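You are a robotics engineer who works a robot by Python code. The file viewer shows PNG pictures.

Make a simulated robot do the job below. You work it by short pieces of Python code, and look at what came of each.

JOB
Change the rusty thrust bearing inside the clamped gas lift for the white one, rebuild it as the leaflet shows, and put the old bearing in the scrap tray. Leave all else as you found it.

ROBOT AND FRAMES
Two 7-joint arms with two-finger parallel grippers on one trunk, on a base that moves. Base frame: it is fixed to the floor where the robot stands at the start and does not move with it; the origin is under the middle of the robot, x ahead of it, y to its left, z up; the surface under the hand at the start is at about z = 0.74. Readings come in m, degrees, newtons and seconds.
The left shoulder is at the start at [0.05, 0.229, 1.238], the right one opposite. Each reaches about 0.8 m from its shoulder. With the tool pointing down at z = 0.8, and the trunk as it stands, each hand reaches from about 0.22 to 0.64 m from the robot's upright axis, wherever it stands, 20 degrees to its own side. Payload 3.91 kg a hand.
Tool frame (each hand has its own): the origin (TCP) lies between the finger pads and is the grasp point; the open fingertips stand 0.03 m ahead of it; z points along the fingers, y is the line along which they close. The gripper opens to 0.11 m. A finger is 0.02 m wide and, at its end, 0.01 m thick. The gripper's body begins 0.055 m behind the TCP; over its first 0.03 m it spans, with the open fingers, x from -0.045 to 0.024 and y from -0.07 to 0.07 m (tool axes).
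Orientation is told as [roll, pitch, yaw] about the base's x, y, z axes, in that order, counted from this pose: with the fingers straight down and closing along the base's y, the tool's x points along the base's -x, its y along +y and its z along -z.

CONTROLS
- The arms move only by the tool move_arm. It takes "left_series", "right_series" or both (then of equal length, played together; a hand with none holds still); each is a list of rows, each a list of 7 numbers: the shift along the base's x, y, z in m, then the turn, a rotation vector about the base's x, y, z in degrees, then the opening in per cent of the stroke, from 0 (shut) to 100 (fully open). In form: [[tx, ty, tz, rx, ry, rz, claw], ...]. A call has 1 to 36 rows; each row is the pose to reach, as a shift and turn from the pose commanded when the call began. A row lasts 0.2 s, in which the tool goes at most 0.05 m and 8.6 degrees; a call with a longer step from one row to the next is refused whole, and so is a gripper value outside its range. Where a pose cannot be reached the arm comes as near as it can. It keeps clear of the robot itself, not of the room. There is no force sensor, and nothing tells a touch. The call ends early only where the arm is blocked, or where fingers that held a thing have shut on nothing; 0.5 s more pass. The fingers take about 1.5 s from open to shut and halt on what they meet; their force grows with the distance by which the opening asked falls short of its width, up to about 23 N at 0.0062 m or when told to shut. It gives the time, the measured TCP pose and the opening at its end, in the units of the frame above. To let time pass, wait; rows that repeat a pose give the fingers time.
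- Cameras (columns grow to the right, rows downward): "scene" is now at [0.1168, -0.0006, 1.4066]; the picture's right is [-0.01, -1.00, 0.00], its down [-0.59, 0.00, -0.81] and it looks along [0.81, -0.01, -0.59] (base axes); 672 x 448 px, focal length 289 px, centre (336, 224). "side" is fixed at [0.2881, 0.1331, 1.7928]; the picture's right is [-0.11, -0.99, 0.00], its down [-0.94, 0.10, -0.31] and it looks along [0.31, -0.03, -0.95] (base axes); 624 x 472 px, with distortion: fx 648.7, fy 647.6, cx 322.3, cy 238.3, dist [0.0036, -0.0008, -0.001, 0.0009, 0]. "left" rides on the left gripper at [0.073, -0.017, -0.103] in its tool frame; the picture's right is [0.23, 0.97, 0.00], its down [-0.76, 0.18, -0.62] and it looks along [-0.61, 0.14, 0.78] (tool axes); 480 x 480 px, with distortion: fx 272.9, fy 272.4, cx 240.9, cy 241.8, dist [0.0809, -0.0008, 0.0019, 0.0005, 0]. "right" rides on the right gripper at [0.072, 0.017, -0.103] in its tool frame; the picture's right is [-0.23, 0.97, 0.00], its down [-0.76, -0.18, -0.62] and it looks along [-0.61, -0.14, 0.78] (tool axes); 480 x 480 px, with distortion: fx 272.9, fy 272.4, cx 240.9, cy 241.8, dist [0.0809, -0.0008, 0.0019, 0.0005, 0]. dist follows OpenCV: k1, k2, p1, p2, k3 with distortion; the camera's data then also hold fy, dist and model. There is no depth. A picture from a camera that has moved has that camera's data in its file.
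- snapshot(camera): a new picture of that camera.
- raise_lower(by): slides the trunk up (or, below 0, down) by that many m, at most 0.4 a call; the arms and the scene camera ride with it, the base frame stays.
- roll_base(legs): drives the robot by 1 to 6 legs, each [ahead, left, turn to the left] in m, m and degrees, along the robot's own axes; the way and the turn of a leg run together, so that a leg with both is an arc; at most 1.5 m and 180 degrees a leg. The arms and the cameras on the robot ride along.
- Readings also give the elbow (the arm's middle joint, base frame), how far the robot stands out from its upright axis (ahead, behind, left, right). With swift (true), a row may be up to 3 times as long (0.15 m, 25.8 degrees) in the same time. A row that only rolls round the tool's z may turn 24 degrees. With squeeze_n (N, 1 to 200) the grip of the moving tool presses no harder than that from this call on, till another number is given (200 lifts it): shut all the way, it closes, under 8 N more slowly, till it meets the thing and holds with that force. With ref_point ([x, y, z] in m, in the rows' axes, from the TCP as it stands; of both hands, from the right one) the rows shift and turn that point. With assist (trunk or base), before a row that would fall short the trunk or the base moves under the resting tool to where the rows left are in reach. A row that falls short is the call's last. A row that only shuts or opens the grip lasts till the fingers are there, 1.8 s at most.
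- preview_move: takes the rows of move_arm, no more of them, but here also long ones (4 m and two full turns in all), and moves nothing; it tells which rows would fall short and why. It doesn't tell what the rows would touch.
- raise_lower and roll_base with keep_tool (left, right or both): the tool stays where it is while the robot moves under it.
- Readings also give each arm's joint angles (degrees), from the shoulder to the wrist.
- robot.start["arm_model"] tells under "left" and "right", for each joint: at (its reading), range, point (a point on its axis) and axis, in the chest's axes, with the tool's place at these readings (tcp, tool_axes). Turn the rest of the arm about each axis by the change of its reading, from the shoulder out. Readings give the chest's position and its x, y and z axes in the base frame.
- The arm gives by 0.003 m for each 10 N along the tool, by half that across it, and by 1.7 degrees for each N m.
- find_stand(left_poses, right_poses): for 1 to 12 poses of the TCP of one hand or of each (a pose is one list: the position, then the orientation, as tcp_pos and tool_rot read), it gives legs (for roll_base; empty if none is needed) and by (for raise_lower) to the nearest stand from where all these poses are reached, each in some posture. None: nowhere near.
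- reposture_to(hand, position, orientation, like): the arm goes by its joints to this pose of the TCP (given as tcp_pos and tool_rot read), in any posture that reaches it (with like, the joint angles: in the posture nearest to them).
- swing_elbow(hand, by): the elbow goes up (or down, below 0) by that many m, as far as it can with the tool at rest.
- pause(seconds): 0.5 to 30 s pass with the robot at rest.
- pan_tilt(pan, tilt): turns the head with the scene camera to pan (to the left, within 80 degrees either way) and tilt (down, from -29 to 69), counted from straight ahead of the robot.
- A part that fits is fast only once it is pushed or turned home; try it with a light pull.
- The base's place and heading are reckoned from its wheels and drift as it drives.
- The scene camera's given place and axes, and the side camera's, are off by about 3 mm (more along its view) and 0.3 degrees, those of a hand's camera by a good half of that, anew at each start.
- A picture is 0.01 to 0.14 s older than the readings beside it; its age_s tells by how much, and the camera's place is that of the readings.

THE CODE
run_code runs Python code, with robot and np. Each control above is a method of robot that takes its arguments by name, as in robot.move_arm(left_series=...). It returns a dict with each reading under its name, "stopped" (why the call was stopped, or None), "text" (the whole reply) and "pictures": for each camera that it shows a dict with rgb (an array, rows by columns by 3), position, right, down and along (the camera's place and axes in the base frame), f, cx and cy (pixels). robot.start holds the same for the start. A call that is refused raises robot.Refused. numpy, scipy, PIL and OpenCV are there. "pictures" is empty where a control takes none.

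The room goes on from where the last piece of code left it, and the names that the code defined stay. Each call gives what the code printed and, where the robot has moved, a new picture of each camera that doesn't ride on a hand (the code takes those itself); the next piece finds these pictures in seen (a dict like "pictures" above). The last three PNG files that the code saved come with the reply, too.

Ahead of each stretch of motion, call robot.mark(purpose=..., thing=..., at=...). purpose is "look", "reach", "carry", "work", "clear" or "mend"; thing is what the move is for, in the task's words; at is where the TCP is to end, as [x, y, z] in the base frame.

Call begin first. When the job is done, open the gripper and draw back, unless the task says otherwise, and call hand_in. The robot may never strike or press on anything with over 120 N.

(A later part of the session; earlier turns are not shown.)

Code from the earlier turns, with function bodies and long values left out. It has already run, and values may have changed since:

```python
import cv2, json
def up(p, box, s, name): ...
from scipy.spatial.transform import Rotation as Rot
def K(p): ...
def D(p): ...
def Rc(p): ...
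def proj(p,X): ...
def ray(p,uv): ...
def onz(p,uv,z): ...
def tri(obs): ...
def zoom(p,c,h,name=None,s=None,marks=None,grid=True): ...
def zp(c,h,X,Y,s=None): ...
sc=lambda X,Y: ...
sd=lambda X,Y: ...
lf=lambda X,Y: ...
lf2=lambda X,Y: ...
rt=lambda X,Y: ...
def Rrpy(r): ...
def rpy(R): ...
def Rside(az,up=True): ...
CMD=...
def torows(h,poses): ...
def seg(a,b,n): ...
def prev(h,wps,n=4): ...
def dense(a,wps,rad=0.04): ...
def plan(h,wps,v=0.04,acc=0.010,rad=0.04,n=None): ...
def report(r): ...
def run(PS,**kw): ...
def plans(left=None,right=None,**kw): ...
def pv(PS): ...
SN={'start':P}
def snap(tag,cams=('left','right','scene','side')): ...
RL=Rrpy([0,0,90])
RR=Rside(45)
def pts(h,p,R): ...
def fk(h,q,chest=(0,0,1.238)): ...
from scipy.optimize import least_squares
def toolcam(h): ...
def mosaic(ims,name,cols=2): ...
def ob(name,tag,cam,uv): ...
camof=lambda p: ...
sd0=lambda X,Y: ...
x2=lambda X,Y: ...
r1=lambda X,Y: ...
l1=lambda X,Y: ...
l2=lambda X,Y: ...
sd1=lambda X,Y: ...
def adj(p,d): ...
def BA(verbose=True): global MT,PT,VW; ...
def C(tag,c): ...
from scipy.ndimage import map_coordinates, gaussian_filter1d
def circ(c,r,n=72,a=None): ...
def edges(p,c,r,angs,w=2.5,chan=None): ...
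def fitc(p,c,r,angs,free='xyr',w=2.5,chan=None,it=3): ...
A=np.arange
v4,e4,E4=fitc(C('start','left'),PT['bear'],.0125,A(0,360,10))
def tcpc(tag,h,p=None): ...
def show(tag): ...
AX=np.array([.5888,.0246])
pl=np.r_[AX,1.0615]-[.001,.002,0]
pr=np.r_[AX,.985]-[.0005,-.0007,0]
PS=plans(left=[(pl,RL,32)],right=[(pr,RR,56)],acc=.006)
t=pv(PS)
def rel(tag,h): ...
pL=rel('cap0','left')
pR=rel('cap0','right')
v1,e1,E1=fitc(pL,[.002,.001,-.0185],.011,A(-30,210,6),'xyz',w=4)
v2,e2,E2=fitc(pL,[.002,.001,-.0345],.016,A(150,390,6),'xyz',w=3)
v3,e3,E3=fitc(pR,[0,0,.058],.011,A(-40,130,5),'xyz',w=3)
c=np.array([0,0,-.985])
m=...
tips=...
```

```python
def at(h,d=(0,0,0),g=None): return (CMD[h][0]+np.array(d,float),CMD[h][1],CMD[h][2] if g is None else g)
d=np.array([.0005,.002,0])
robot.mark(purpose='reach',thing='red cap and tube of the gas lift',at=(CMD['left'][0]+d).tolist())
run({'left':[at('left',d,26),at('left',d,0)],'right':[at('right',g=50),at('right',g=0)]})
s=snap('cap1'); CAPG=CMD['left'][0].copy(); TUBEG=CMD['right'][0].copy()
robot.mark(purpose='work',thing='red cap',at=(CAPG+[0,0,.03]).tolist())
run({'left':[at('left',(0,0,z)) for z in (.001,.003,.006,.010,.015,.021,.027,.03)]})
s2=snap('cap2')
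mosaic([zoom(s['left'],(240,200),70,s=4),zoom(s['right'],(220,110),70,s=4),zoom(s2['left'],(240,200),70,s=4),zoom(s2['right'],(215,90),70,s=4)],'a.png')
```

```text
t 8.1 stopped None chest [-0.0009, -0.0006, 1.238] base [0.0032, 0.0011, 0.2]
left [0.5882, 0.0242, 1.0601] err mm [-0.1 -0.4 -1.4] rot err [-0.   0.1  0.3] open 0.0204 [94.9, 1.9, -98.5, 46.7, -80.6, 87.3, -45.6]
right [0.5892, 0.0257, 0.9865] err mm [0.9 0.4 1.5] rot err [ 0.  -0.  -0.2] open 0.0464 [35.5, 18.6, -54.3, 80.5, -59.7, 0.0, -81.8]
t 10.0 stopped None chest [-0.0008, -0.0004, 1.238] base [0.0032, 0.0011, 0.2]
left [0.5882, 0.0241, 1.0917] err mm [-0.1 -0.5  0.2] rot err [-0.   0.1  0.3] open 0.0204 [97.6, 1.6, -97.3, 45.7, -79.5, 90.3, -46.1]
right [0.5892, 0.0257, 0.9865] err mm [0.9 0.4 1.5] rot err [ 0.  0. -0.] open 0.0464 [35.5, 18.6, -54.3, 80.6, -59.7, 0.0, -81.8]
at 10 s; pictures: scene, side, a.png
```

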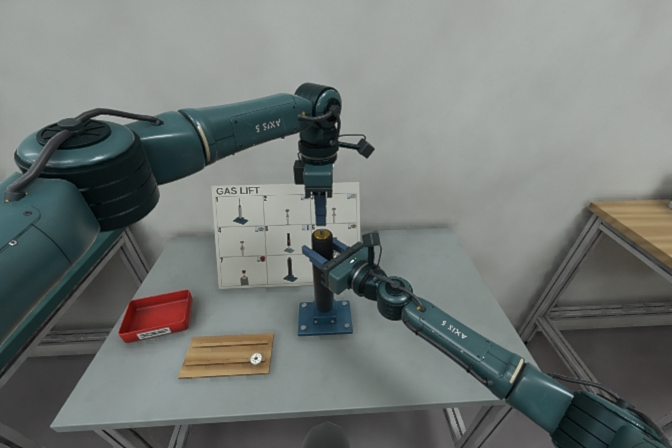

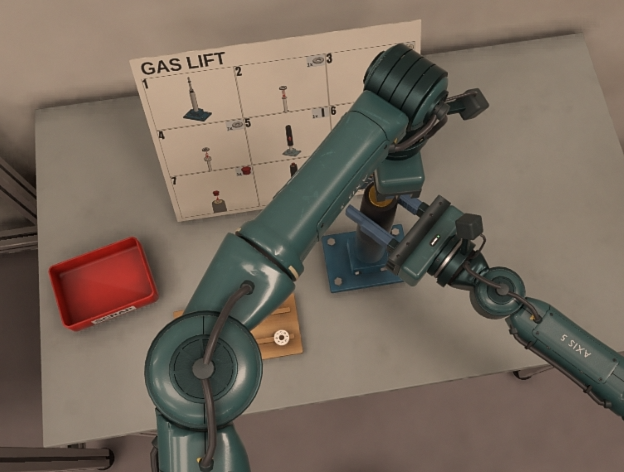

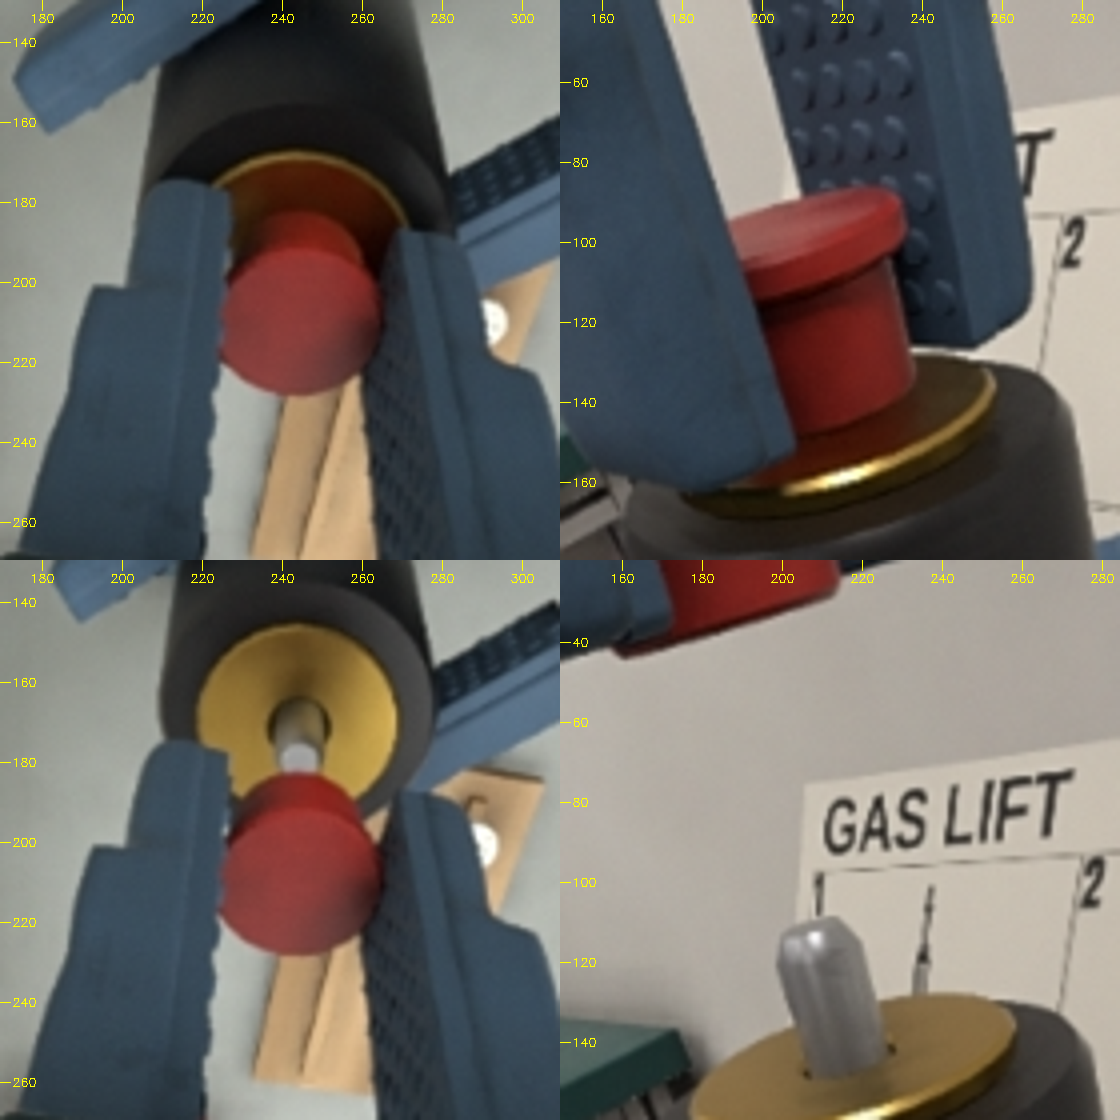

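```python
railx=lambda y:.5136-.051*(y-.1616)
pl=np.array([railx(.30),.30,.805])
PS=plans(left=[((.555,.14,1.10),RL,0),((pl[0],pl[1],.89),RL,0),(pl,RL,0)],rad=.08)
t=pv(PS);print(t,len(PS['left']))
if t=='every row is in reach':
    robot.mark(purpose='carry',thing='red cap',at=[pl[0],pl[1],.785])
    run(PS); s=snap('cap3'); show('cap3')
    p=C('cap3','left')
    zoom(p,(240,150),150,'a.png',marks=proj(p,[PT[k] for k in ('bear','r2R','r1R','r2L','r1L','bdFL','bdNL')])); up(p,(0,0,480,480),2,'b.png')
```

```text
every row is in reach 16
t 13.6 stopped None chest [-0.0008, -0.0005, 1.2376] base [0.0032, 0.0011, 0.2]
left [0.5057, 0.3009, 0.8033] err mm [-0.8  0.9 -1.7] rot err [-0.   0.2  0.1] open 0.0204 [72.6, 40.9, -109.0, 70.0, -92.9, 57.2, -57.6]
right [0.589, 0.0255, 0.9865] err mm [0.7 0.2 1.5] rot err [ 0.  -0.  -0.1] open 0.0464 [35.5, 18.6, -54.4, 80.7, -59.7, -0.1, -81.8]
cap3 left tcp(cam) [0.5068 0.2997 0.8046] -cmd [ 0.2 -0.3 -0.4] fk-cmd [-0.1  0.7 -1.2] rot [-0.06  0.09  0.06]
cap3 right tcp(cam) [0.5886 0.0238 0.9852] -cmd [ 0.3 -1.5  0.2] fk-cmd [-0.6  0.6  0.6] rot [-0.03 -0.18 -0.17]
at 14 s; pictures: scene, side, a.png, b.png
```

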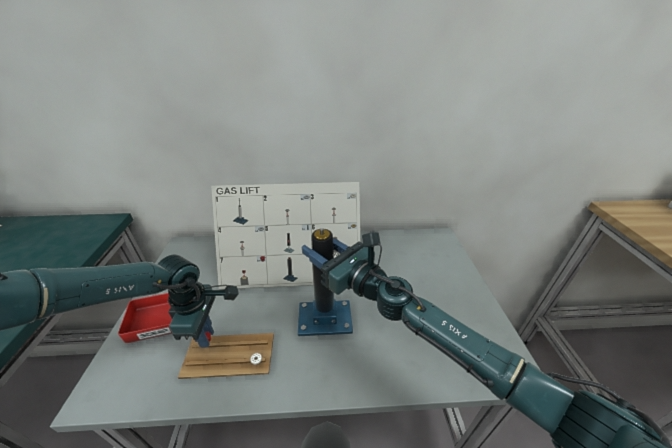

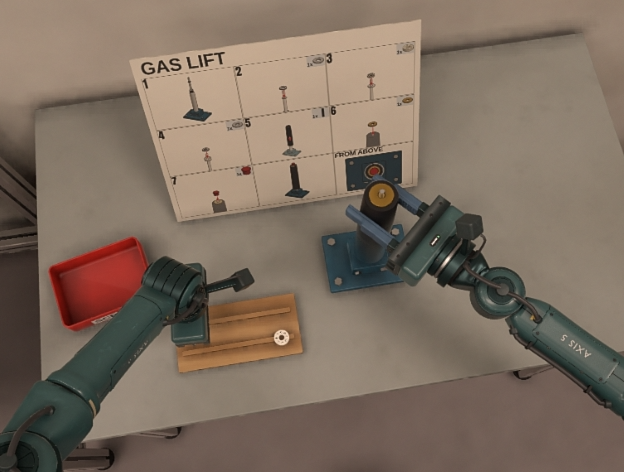

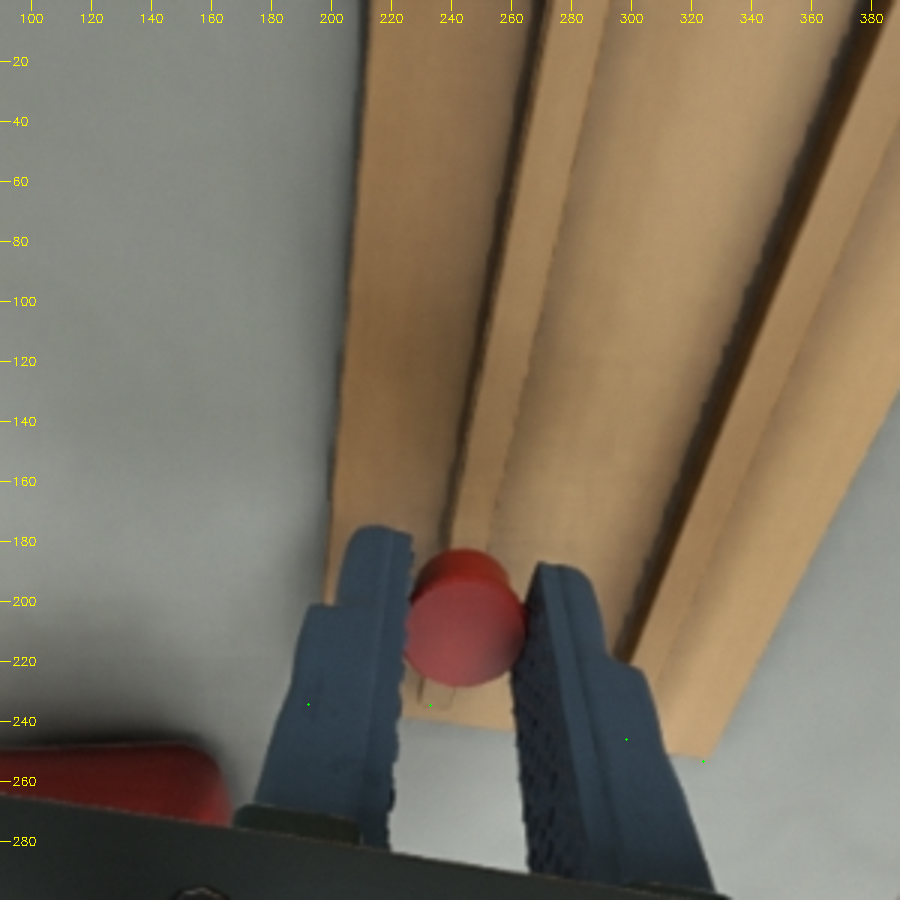

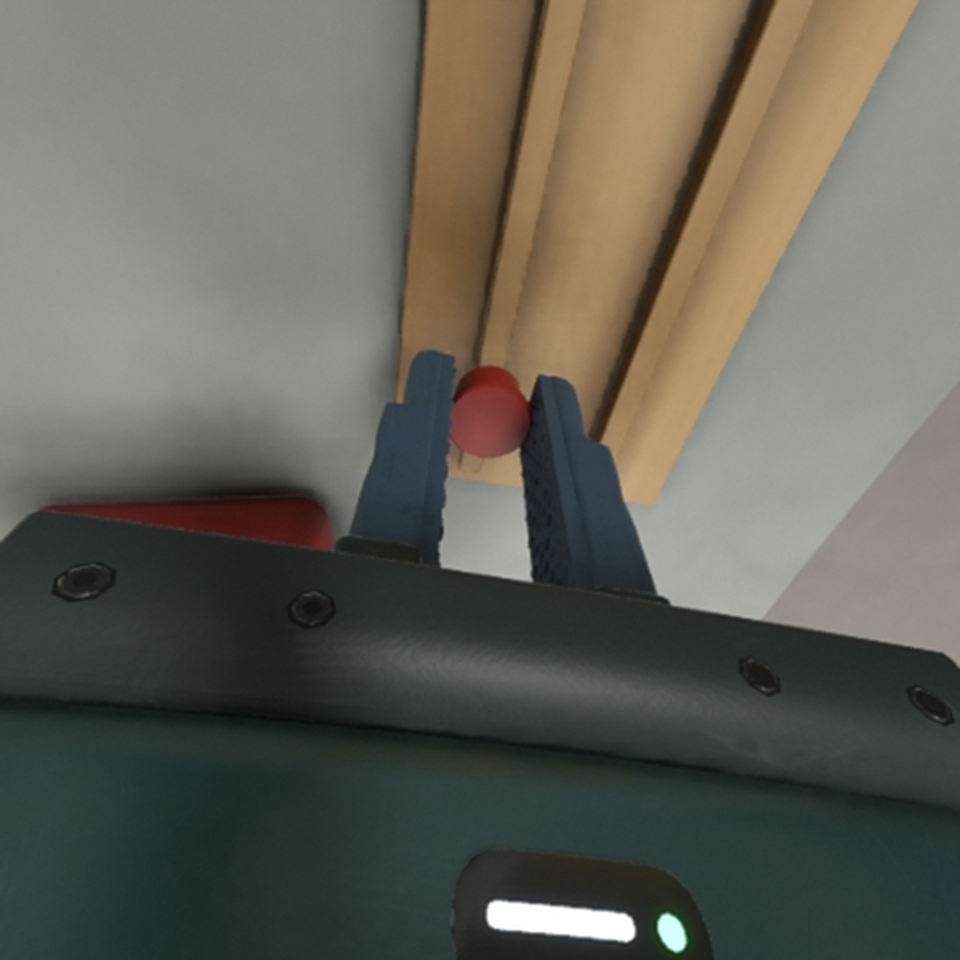

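```python
z3=lambda X,Y:zp((240,150),150,X,Y)
ob('bdNL','cap3','left',z3(709,758)); ob('r2L','cap3','left',z3(435,709))
p=C('cap3','left')
def topview(p,z,x0,x1,y0,y1,res=.00015):
    xs=np.arange(x0,x1,res);ys=np.arange(y0,y1,res); G=np.stack(np.meshgrid(xs,ys),-1).reshape(-1,2)
    uv=proj(p,np.c_[G,np.full(len(G),z)]).reshape(len(ys),len(xs),2).astype(np.float32)
    return cv2.remap(p['rgb'],uv[...,0],uv[...,1],cv2.INTER_CUBIC),xs,ys
from scipy.signal import find_peaks
def prof(p,z,y,hw=.006):
    xs=np.arange(.42,.55,.00005); v=0
    for dy in np.linspace(-hw,hw,25):
        uv=proj(p,np.c_[xs-.051*dy,np.full(len(xs),y+dy),np.full(len(xs),z)]); v=v+np.stack([map_coordinates(p['rgb'][...,k].astype(float),[uv[:,1],uv[:,0]],order=1) for k in range(3)],1)/25
    g=np.linalg.norm(gaussian_filter1d(v,6,axis=0,order=1),axis=1); i,_=find_peaks(g,height=.35,prominence=.25)
    return [(round(float(xs[k])*1e3,1),round(float(g[k]),1)) for k in i]
for z in (.7525,.746):
    for y in (.24,.265,.29): print(z,y,prof(p,z,y))
ps=C('cap3','side')
for z in (.7525,.746):
    for y in (.21,.24,.265): print('side',z,y,prof(ps,z,y,.012))
print(p['position'])
zoom(ps,(240,330),75,'a.png')
```

```text
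0.7525 0.24 [(439.6, 2.0), (459.8, 1.0), (467.1, 5.5), (471.9, 3.0), (504.8, 1.9), (512.1, 4.3), (514.7, 2.7), (536.1, 4.0), (537.6, 2.5)]
0.7525 0.265 [(438.3, 1.7), (454.3, 0.4), (458.5, 0.8), (465.8, 5.1), (470.7, 2.5), (499.0, 0.4), (503.4, 1.6), (510.8, 3.5), (513.3, 2.0), (534.7, 2.3), (536.1, 1.1)]
0.7525 0.29 [(437.1, 1.4), (451.1, 0.4), (457.1, 0.4), (464.5, 4.9), (469.3, 2.0), (502.4, 0.7), (509.4, 2.8), (512.1, 1.7), (533.4, 2.8), (535.0, 2.2)]
0.746 0.24 [(436.0, 2.0), (457.0, 0.9), (464.7, 5.3), (469.7, 2.9), (503.9, 1.9), (511.5, 4.2), (514.3, 2.7), (536.5, 4.0), (538.2, 2.5)]
0.746 0.265 [(434.7, 1.7), (451.3, 0.4), (455.7, 0.8), (463.4, 4.9), (468.5, 2.4), (497.9, 0.4), (502.5, 1.7), (510.2, 3.5), (512.9, 2.0), (535.1, 2.2), (536.6, 1.1)]
0.746 0.29 [(433.4, 1.3), (448.4, 0.4), (454.4, 0.4), (462.1, 4.8), (467.0, 2.1), (501.5, 0.8), (508.8, 2.6), (511.5, 1.6), (533.8, 2.5), (535.7, 1.8)]
side 0.7525 0.21 [(438.3, 1.7), (461.1, 0.6), (463.6, 1.4), (470.4, 0.9), (473.5, 0.4), (505.5, 0.8), (507.9, 1.7), (515.0, 1.2), (536.5, 0.5)]
side 0.7525 0.24 [(434.3, 0.8), (436.6, 1.8), (459.7, 0.7), (461.9, 1.7), (469.1, 1.3), (472.1, 0.6), (503.4, 0.4), (506.3, 1.1), (513.3, 1.0), (535.3, 0.6)]
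side 0.7525 0.265 [(435.4, 1.8), (458.2, 0.5), (460.8, 1.1), (467.9, 1.0), (474.5, 0.5), (502.3, 0.4), (504.8, 1.0), (512.2, 1.2), (535.3, 0.4)]
side 0.746 0.21 [(439.3, 1.7), (462.2, 0.6), (464.7, 1.4), (471.6, 0.9), (474.7, 0.4), (506.9, 0.8), (509.3, 1.7), (516.4, 1.2), (538.0, 0.5)]
side 0.746 0.24 [(435.3, 0.8), (437.5, 1.8), (460.9, 0.7), (463.0, 1.7), (470.2, 1.3), (473.3, 0.6), (504.9, 0.5), (507.7, 1.2), (514.8, 1.0), (536.9, 0.6)]
side 0.746 0.265 [(436.4, 1.8), (459.3, 0.5), (461.9, 1.1), (469.0, 1.0), (475.7, 0.5), (503.6, 0.4), (506.3, 1.0), (513.6, 1.2), (536.9, 0.4)]
[0.5254 0.2284 0.905 ]
at 14 s; pictures: a.png
```

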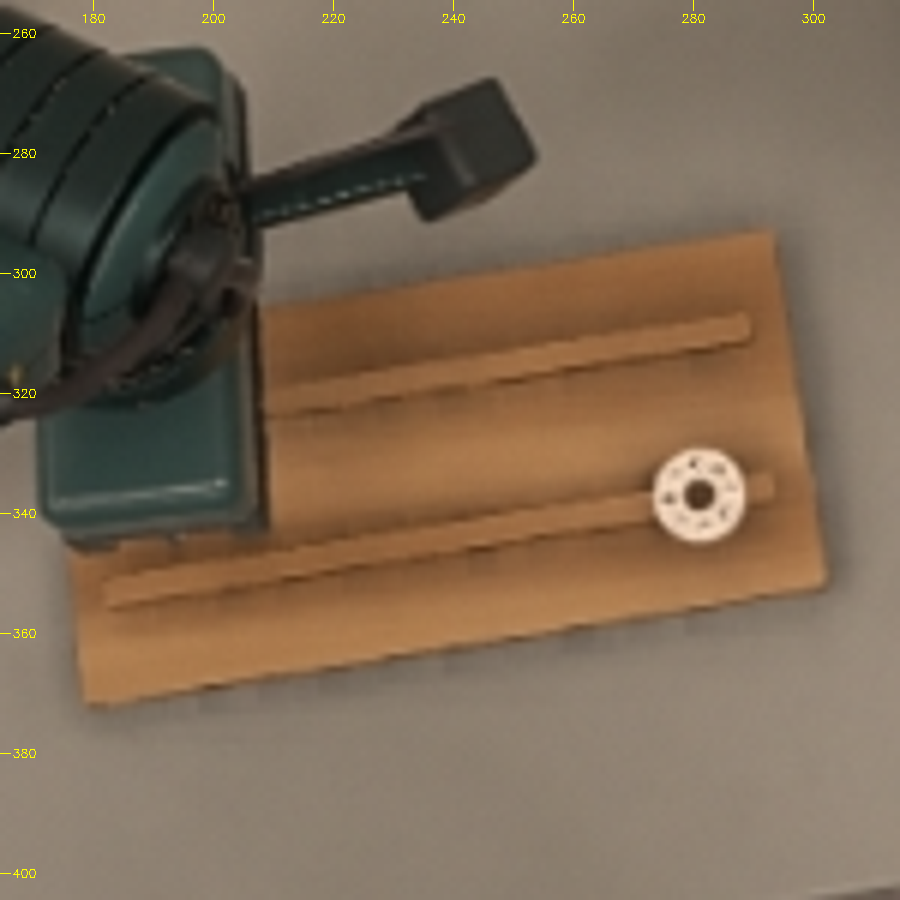

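```python
railx=lambda y:.5056-.053*(y-.30)
CAPB=np.array([.5054,.30,.7862])
robot.mark(purpose='carry',thing='red cap',at=CAPB.tolist())
run(plans(left=[(CAPB,RL,0)],acc=.003)); s=snap('cap4',('left',))
robot.mark(purpose='clear',thing='red cap',at=CAPB.tolist())
run({'left':[at('left',g=38)]}); s2=snap('cap5',('left',))
mosaic([zoom(s['left'],(245,200),50,s=6),zoom(s2['left'],(245,200),50,s=6)],'a.png')
```

```text
t 14.8 stopped None chest [-0.001, -0.0005, 1.2376] base [0.0032, 0.0011, 0.2]
left [0.5066, 0.3005, 0.7863] err mm [1.2 0.5 0.1] rot err [0.1 0.  0.1] open 0.0204 [70.5, 39.3, -108.9, 67.1, -92.9, 55.6, -58.5]
right [0.589, 0.0255, 0.9865] err mm [0.7 0.2 1.5] rot err [ 0. -0.  0.] open 0.0464 [35.5, 18.6, -54.3, 80.6, -59.7, -0.1, -81.8]
t 15.6 stopped None chest [-0.0008, -0.0005, 1.2376] base [0.0032, 0.0011, 0.2]
left [0.5054, 0.2992, 0.7844] err mm [ 0.  -0.8 -1.8] rot err [0.1 0.  0.1] open 0.0416 [70.3, 39.2, -109.0, 67.1, -93.0, 55.4, -58.4]
right [0.5891, 0.0255, 0.9865] err mm [0.8 0.2 1.5] rot err [ 0.   0.1 -0.2] open 0.0464 [35.5, 18.7, -54.4, 80.7, -59.7, -0.1, -81.7]
at 16 s; pictures: scene, side, a.png
```

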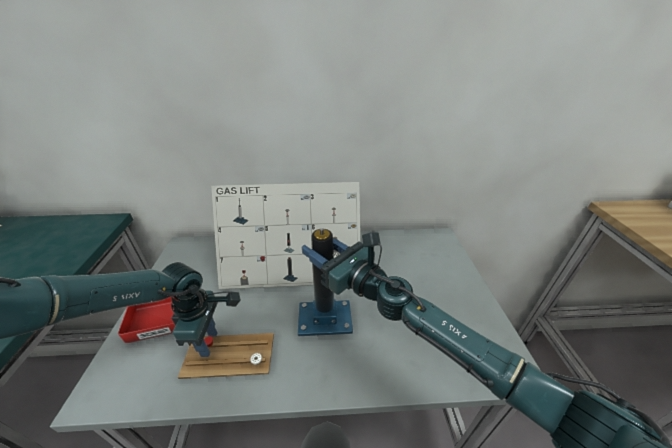

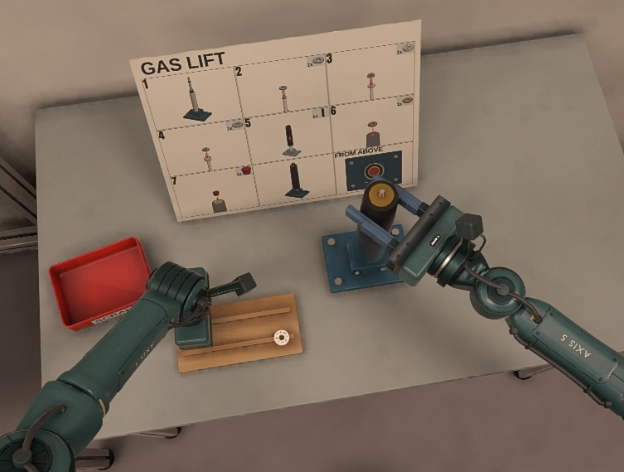

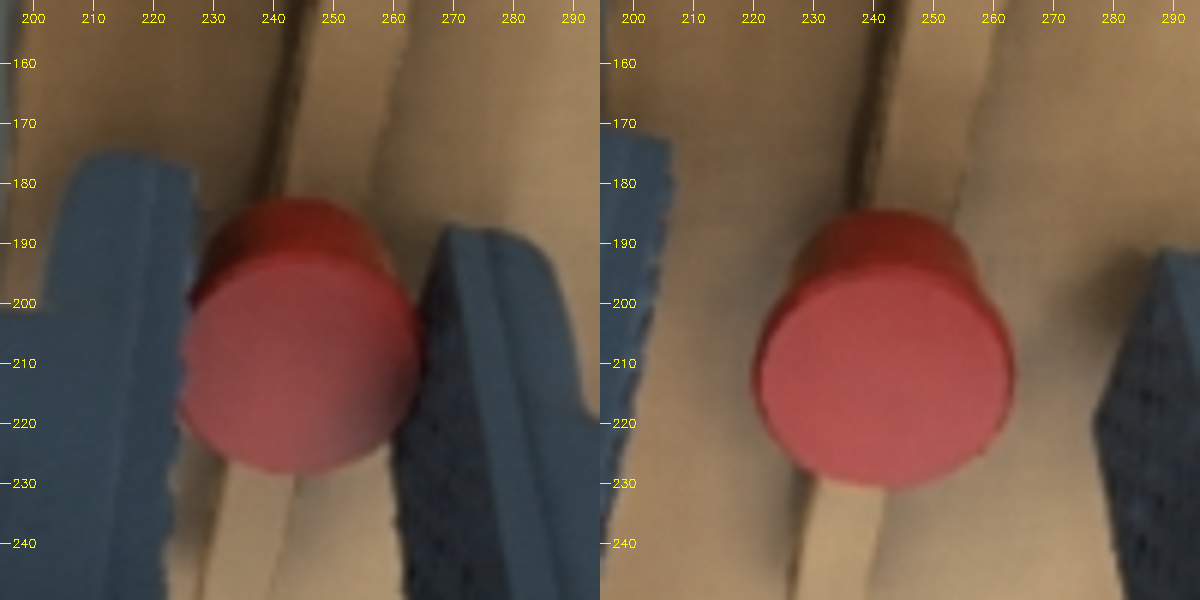

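```python
pl=np.array([.5885,.0246,1.0575])
PS=plans(left=[((CAPB[0],CAPB[1],.89),RL,38),((.555,.14,1.105),RL,38),((pl[0],pl[1],1.105),RL,38),(pl,RL,38)],rad=[.08,.08,.03],acc=.008)
t=pv(PS);print(t,len(PS['left']))
print(np.array([p[0] for p in PS['left'][-7:]]))
if t=='every row is in reach':
    robot.mark(purpose='reach',thing='brass washer',at=pl.tolist())
    run(PS); s=snap('br0'); show('br0')
    zoom(s['left'],(245,200),56,'a.png');zoom(s['right'],(225,150),75,'b.png')
```

```text
every row is in reach 18
[[0.5599 0.1225 1.0968]
 [0.5708 0.0856 1.1049]
 [0.5808 0.0511 1.105 ]
 [0.5876 0.0276 1.094 ]
 [0.5885 0.0246 1.0744]
 [0.5885 0.0246 1.062 ]
 [0.5885 0.0246 1.0575]]
t 19.7 stopped None chest [-0.0008, -0.0003, 1.2379] base [0.0032, 0.0011, 0.2]
left [0.5879, 0.0236, 1.0583] err mm [-0.6 -1.   0.8] rot err [0.1 0.  0.1] open 0.0416 [94.7, 1.6, -99.2, 46.4, -80.3, 86.8, -45.7]
right [0.5892, 0.0258, 0.9865] err mm [0.9 0.5 1.5] rot err [ 0.   0.  -0.2] open 0.0464 [35.5, 18.6, -54.3, 80.6, -59.7, -0.1, -81.7]
br0 left tcp(cam) [0.5878 0.0229 1.0567] -cmd [-0.7 -1.7 -0.8] fk-cmd [-0.3 -1.1 -1.2] rot [0.06 0.14 0.1 ]
br0 right tcp(cam) [0.5888 0.024  0.9852] -cmd [ 0.5 -1.3  0.2] fk-cmd [ 0.3 -0.3  0.7] rot [-0.06 -0.14 -0.15]
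at 20 s; pictures: scene, side, a.png, b.png
```

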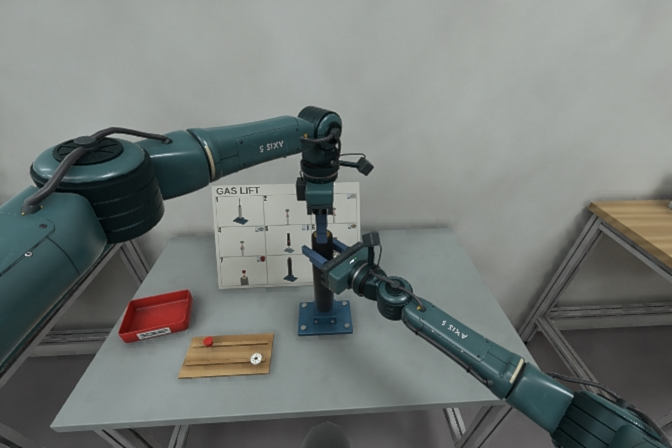

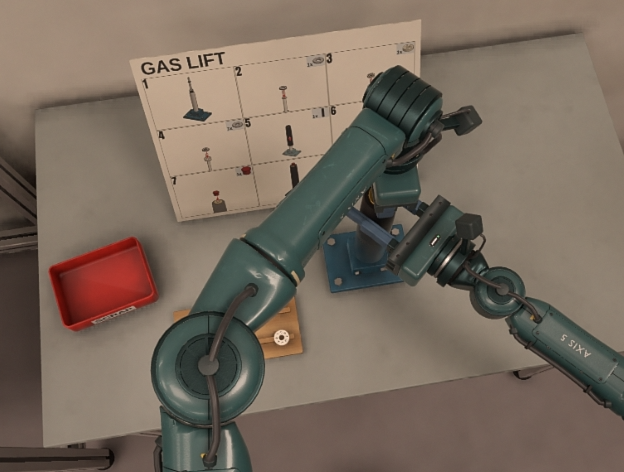

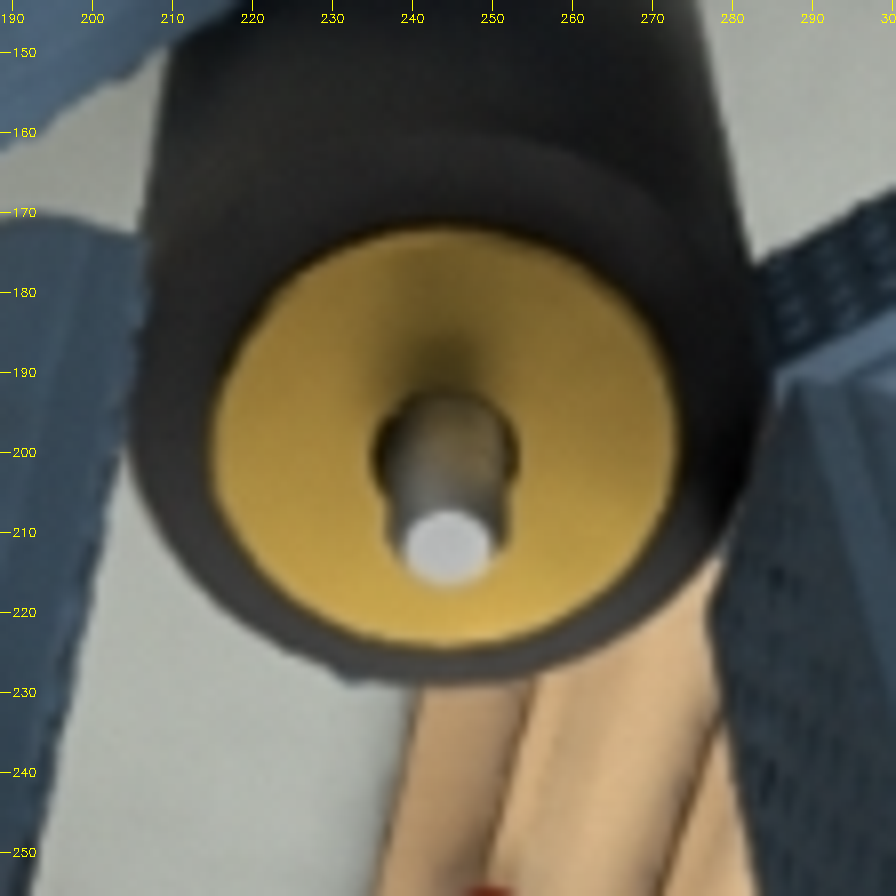

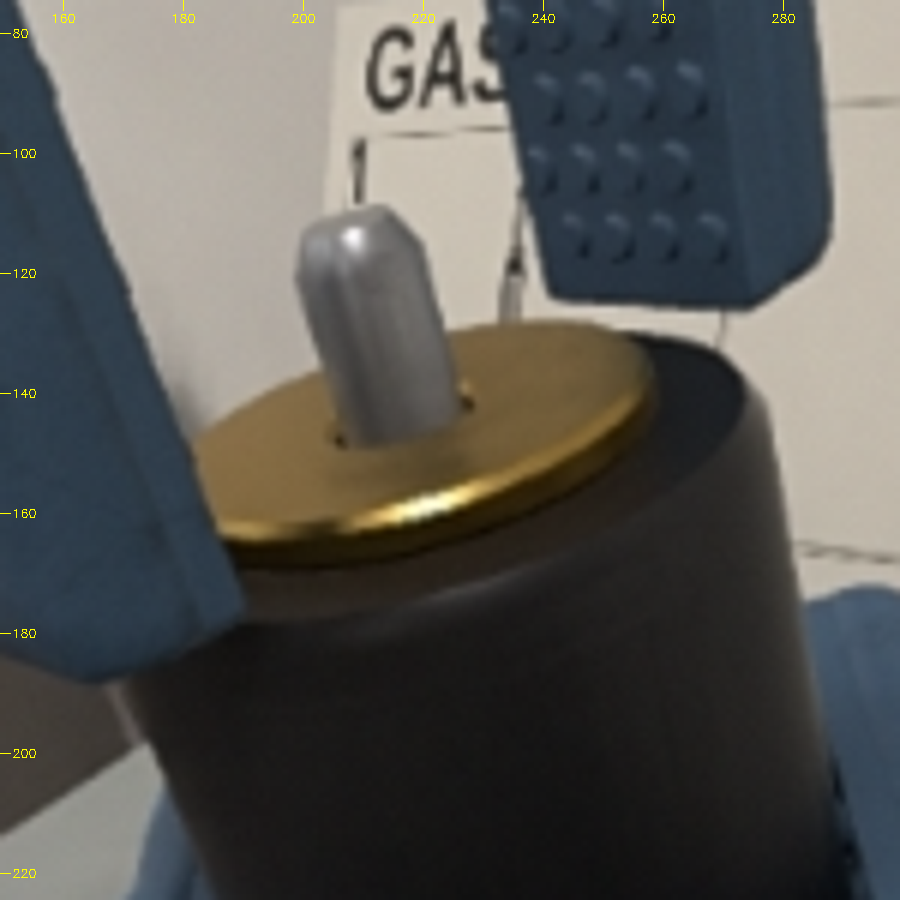

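```python
def tipfit(p,obs,op,x0):
    # obs: (side along base x, side along base y, uv) of the left fingers' inner tip corners
    def res(x): return np.concatenate([proj(p,x*1e-3+[sx*(op/2+.0007),sy*.0097,0])[0]-uv for sx,sy,uv in obs])
    s=least_squares(res,np.array(x0,float)); return s.x.round(2),s.fun.round(1)
pL=rel('br0','left'); pR=rel('br0','right')
zr=lambda X,Y:zp((225,150),75,X,Y)
print(tipfit(pR,[(1,1,zr(549,299)),(1,-1,zr(750,311)),(-1,-1,zr(246,612))],.0416,[0,0,42]))
vb,e,E1=fitc(pL,[0,.001,-.030],.016,A(0,360,6),'xyz');print('brass',vb*1e3,e)
vt,e,E2=fitc(pL,[0,.001,-.0185],.0028,A(0,360,15),'xyr',w=2);print('tip',vt*1e3,e)
c=np.array([0.0001,0,0])
m=np.r_[circ(c+[0,0,.0422],.016),circ(c+[0,0,.0398],.016),circ(c+[0,0,.0397],.021),circ(c+[0,0,.0536],.0028,24),circ(c+[0,0,.0512],.004,24)]
zoom(pR,(225,145),60,'b.png',marks=proj(pR,m),s=8);zoom(pL,(245,200),45,'a.png',marks=np.r_[E1,E2])
```

```text
(array([-0.09, -1.14, 41.68]), array([-0.5,  0. ,  0.2, -0.2,  0.2,  0.1]))
brass [ -0.6179   1.5079 -30.6603  16.    ] 0.116
tip [ -0.7548   1.4777 -18.5      2.7867] 0.059
at 20 s; pictures: b.png, a.png
```

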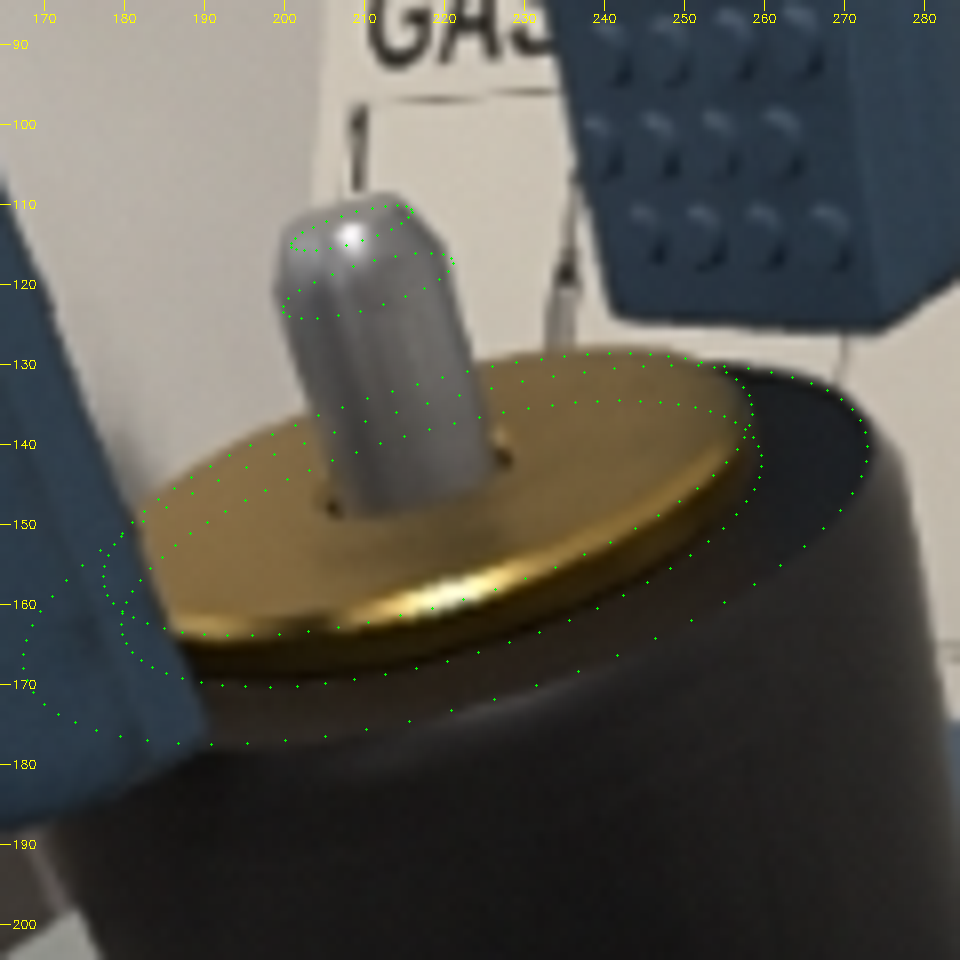

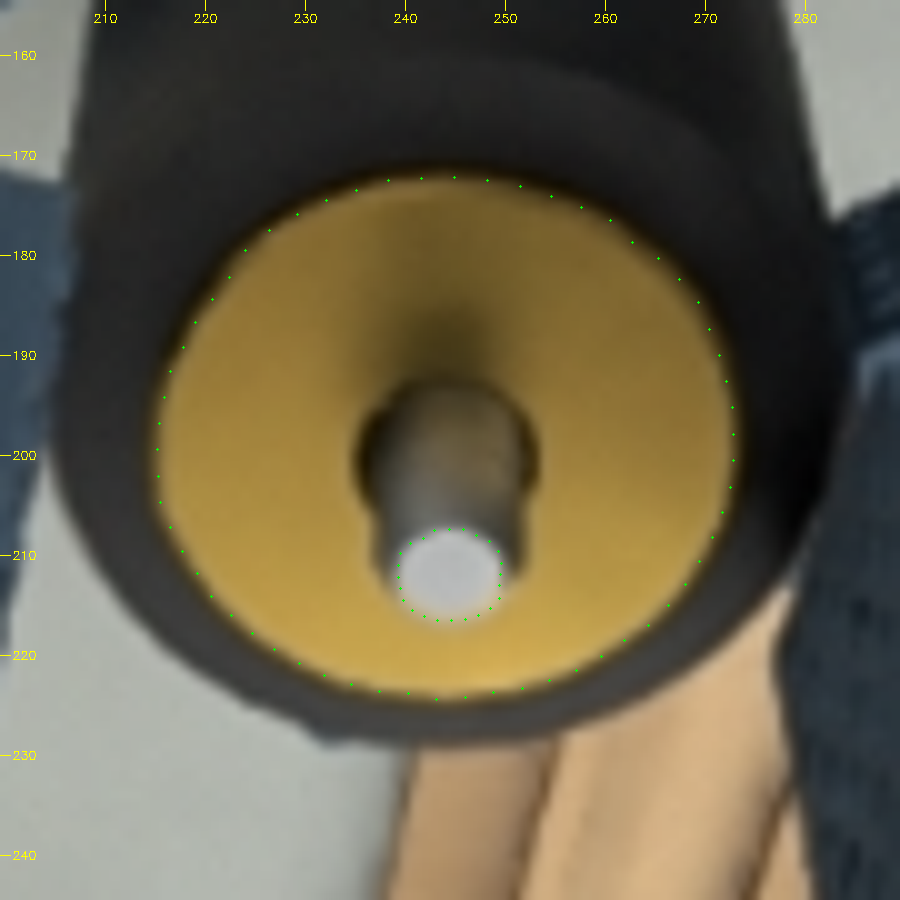

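```python
d=np.array([-.0004,.0012,-.0014])
robot.mark(purpose='reach',thing='brass washer',at=(CMD['left'][0]+d).tolist())
r=run({'left':[at('left',d),at('left',d,0)]},squeeze_n=12)
s=snap('br1'); BRG=CMD['left'][0].copy()
ims=[zoom(s['left'],(240,200),70,s=4),zoom(s['right'],(220,130),70,s=4)]
if .028<r['left_opening']<.035:
    robot.mark(purpose='carry',thing='brass washer',at=(BRG+[0,0,.022]).tolist())
    run({'left':[at('left',(0,0,z)) for z in (.002,.006,.012,.018,.022)]})
    s2=snap('br2'); ims+=[zoom(s2['left'],(240,200),70,s=4),zoom(s2['right'],(215,100),70,s=4)]
mosaic(ims,'a.png')
```

```text
t 20.8 stopped None chest [-0.0008, -0.0004, 1.2379] base [0.0032, 0.0011, 0.2]
left [0.5885, 0.0271, 1.0565] err mm [0.4 1.3 0.4] rot err [ 0.1 -0.1  0.1] open 0.0308 [94.7, 2.1, -99.2, 46.9, -80.4, 86.7, -45.6]
right [0.5892, 0.0258, 0.9865] err mm [0.9 0.5 1.5] rot err [-0.09  0.04 -0.1 ] open 0.0464 [35.5, 18.6, -54.3, 80.5, -59.7, 0.0, -81.7]
t 22.3 stopped None chest [-0.0008, -0.0004, 1.2379] base [0.0032, 0.0011, 0.2]
left [0.5875, 0.0263, 1.0782] err mm [-0.6  0.5  0.1] rot err [0.1 0.  0.1] open 0.0308 [96.6, 1.9, -98.4, 46.5, -79.6, 88.8, -45.8]
right [0.5892, 0.0258, 0.9865] err mm [0.9 0.5 1.5] rot err [ 0. -0.  0.] open 0.0464 [35.5, 18.6, -54.3, 80.6, -59.7, -0.1, -81.7]
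at 22 s; pictures: scene, side, a.png
```

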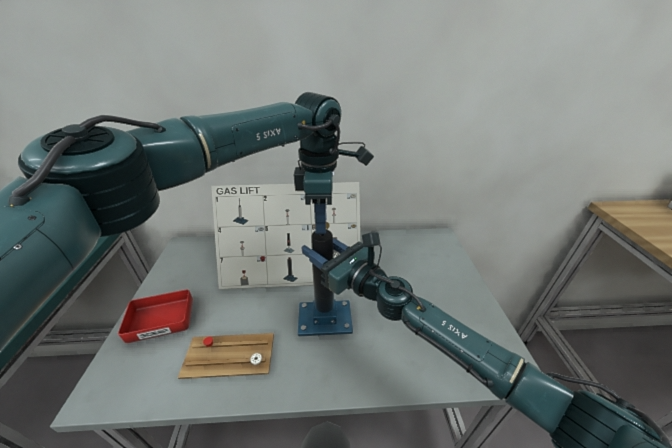

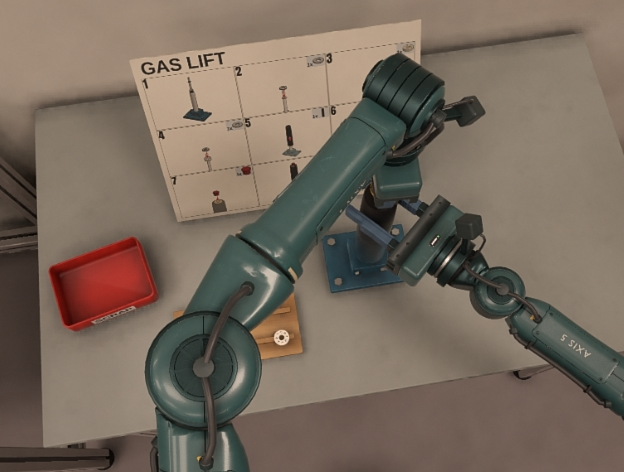

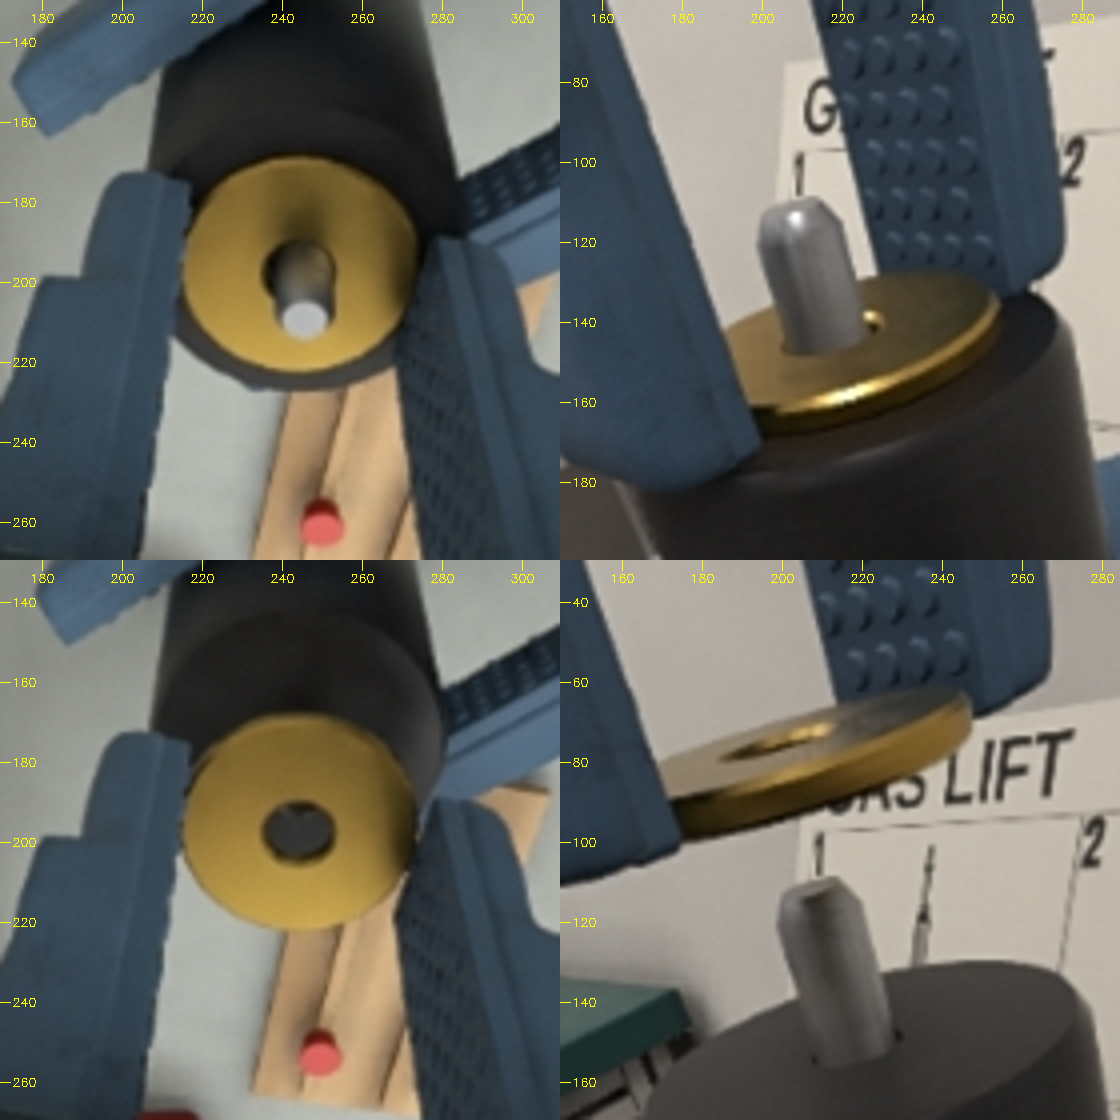

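```python
BRB=np.array([railx(.255)-.0002,.255,.7866])
def slow_end(h,wps,steps=(.010,.005,.002,0),**kw):
    last=wps[-1]; e=np.array(last[0],float)
    ps=plan(h,wps[:-1]+[(e+[0,0,steps[0]],last[1],last[2])],**kw)
    return ps+[(e+[0,0,z],last[1],last[2]) for z in steps[1:]]
PS={'left':slow_end('left',[((.555,.14,1.095),RL,0),((BRB[0],BRB[1],.90),RL,0),(BRB,RL,0)],steps=(.005,.0015,0),rad=.08)}
t=pv(PS);print(t,len(PS['left']))
if t=='every row is in reach':
    robot.mark(purpose='carry',thing='brass washer',at=BRB.tolist())
    run(PS); s=snap('br3'); show('br3')
    p=rel('br3','left')
    vb,e,E1=fitc(p,[0,0,-.029],.016,np.r_[A(30,150,6),A(210,330,6)],'xy');print('brass',vb*1e3,e)
    m=np.array([[sx*.0035-.053*y,y,-.031] for sx in(-1,1) for y in A(-.04,.04,.003)])
    zoom(p,(245,200),75,'a.png',marks=proj(p,m)); up(p,(0,0,480,480),2,'b.png')
```

```text
every row is in reach 17
t 26.0 stopped None chest [-0.0008, -0.0005, 1.2377] base [0.0032, 0.0011, 0.2]
left [0.5083, 0.256, 0.7861] err mm [ 0.5  1.  -0.5] rot err [ 0.  -0.1  0.1] open 0.0308 [71.2, 34.8, -110.1, 68.1, -94.2, 55.9, -52.3]
right [0.5891, 0.0256, 0.9865] err mm [0.8 0.3 1.5] rot err [ 0.   0.1 -0.1] open 0.0464 [35.5, 18.6, -54.3, 80.6, -59.7, -0.1, -81.7]
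br3 left tcp(cam) [0.5074 0.2568 0.7873] -cmd [-0.4  1.8  0.7] fk-cmd [ 0.   1.2 -0.3] rot [ 0.04 -0.02  0.08]
br3 right tcp(cam) [0.5887 0.0238 0.9851] -cmd [ 0.4 -1.5  0.1] fk-cmd [ 0.3 -0.3  0.5] rot [-0.03 -0.17 -0.17]
brass [ -0.1348  -0.98   -29.      16.    ] 0.103
at 26 s; pictures: scene, side, a.png, b.png
```

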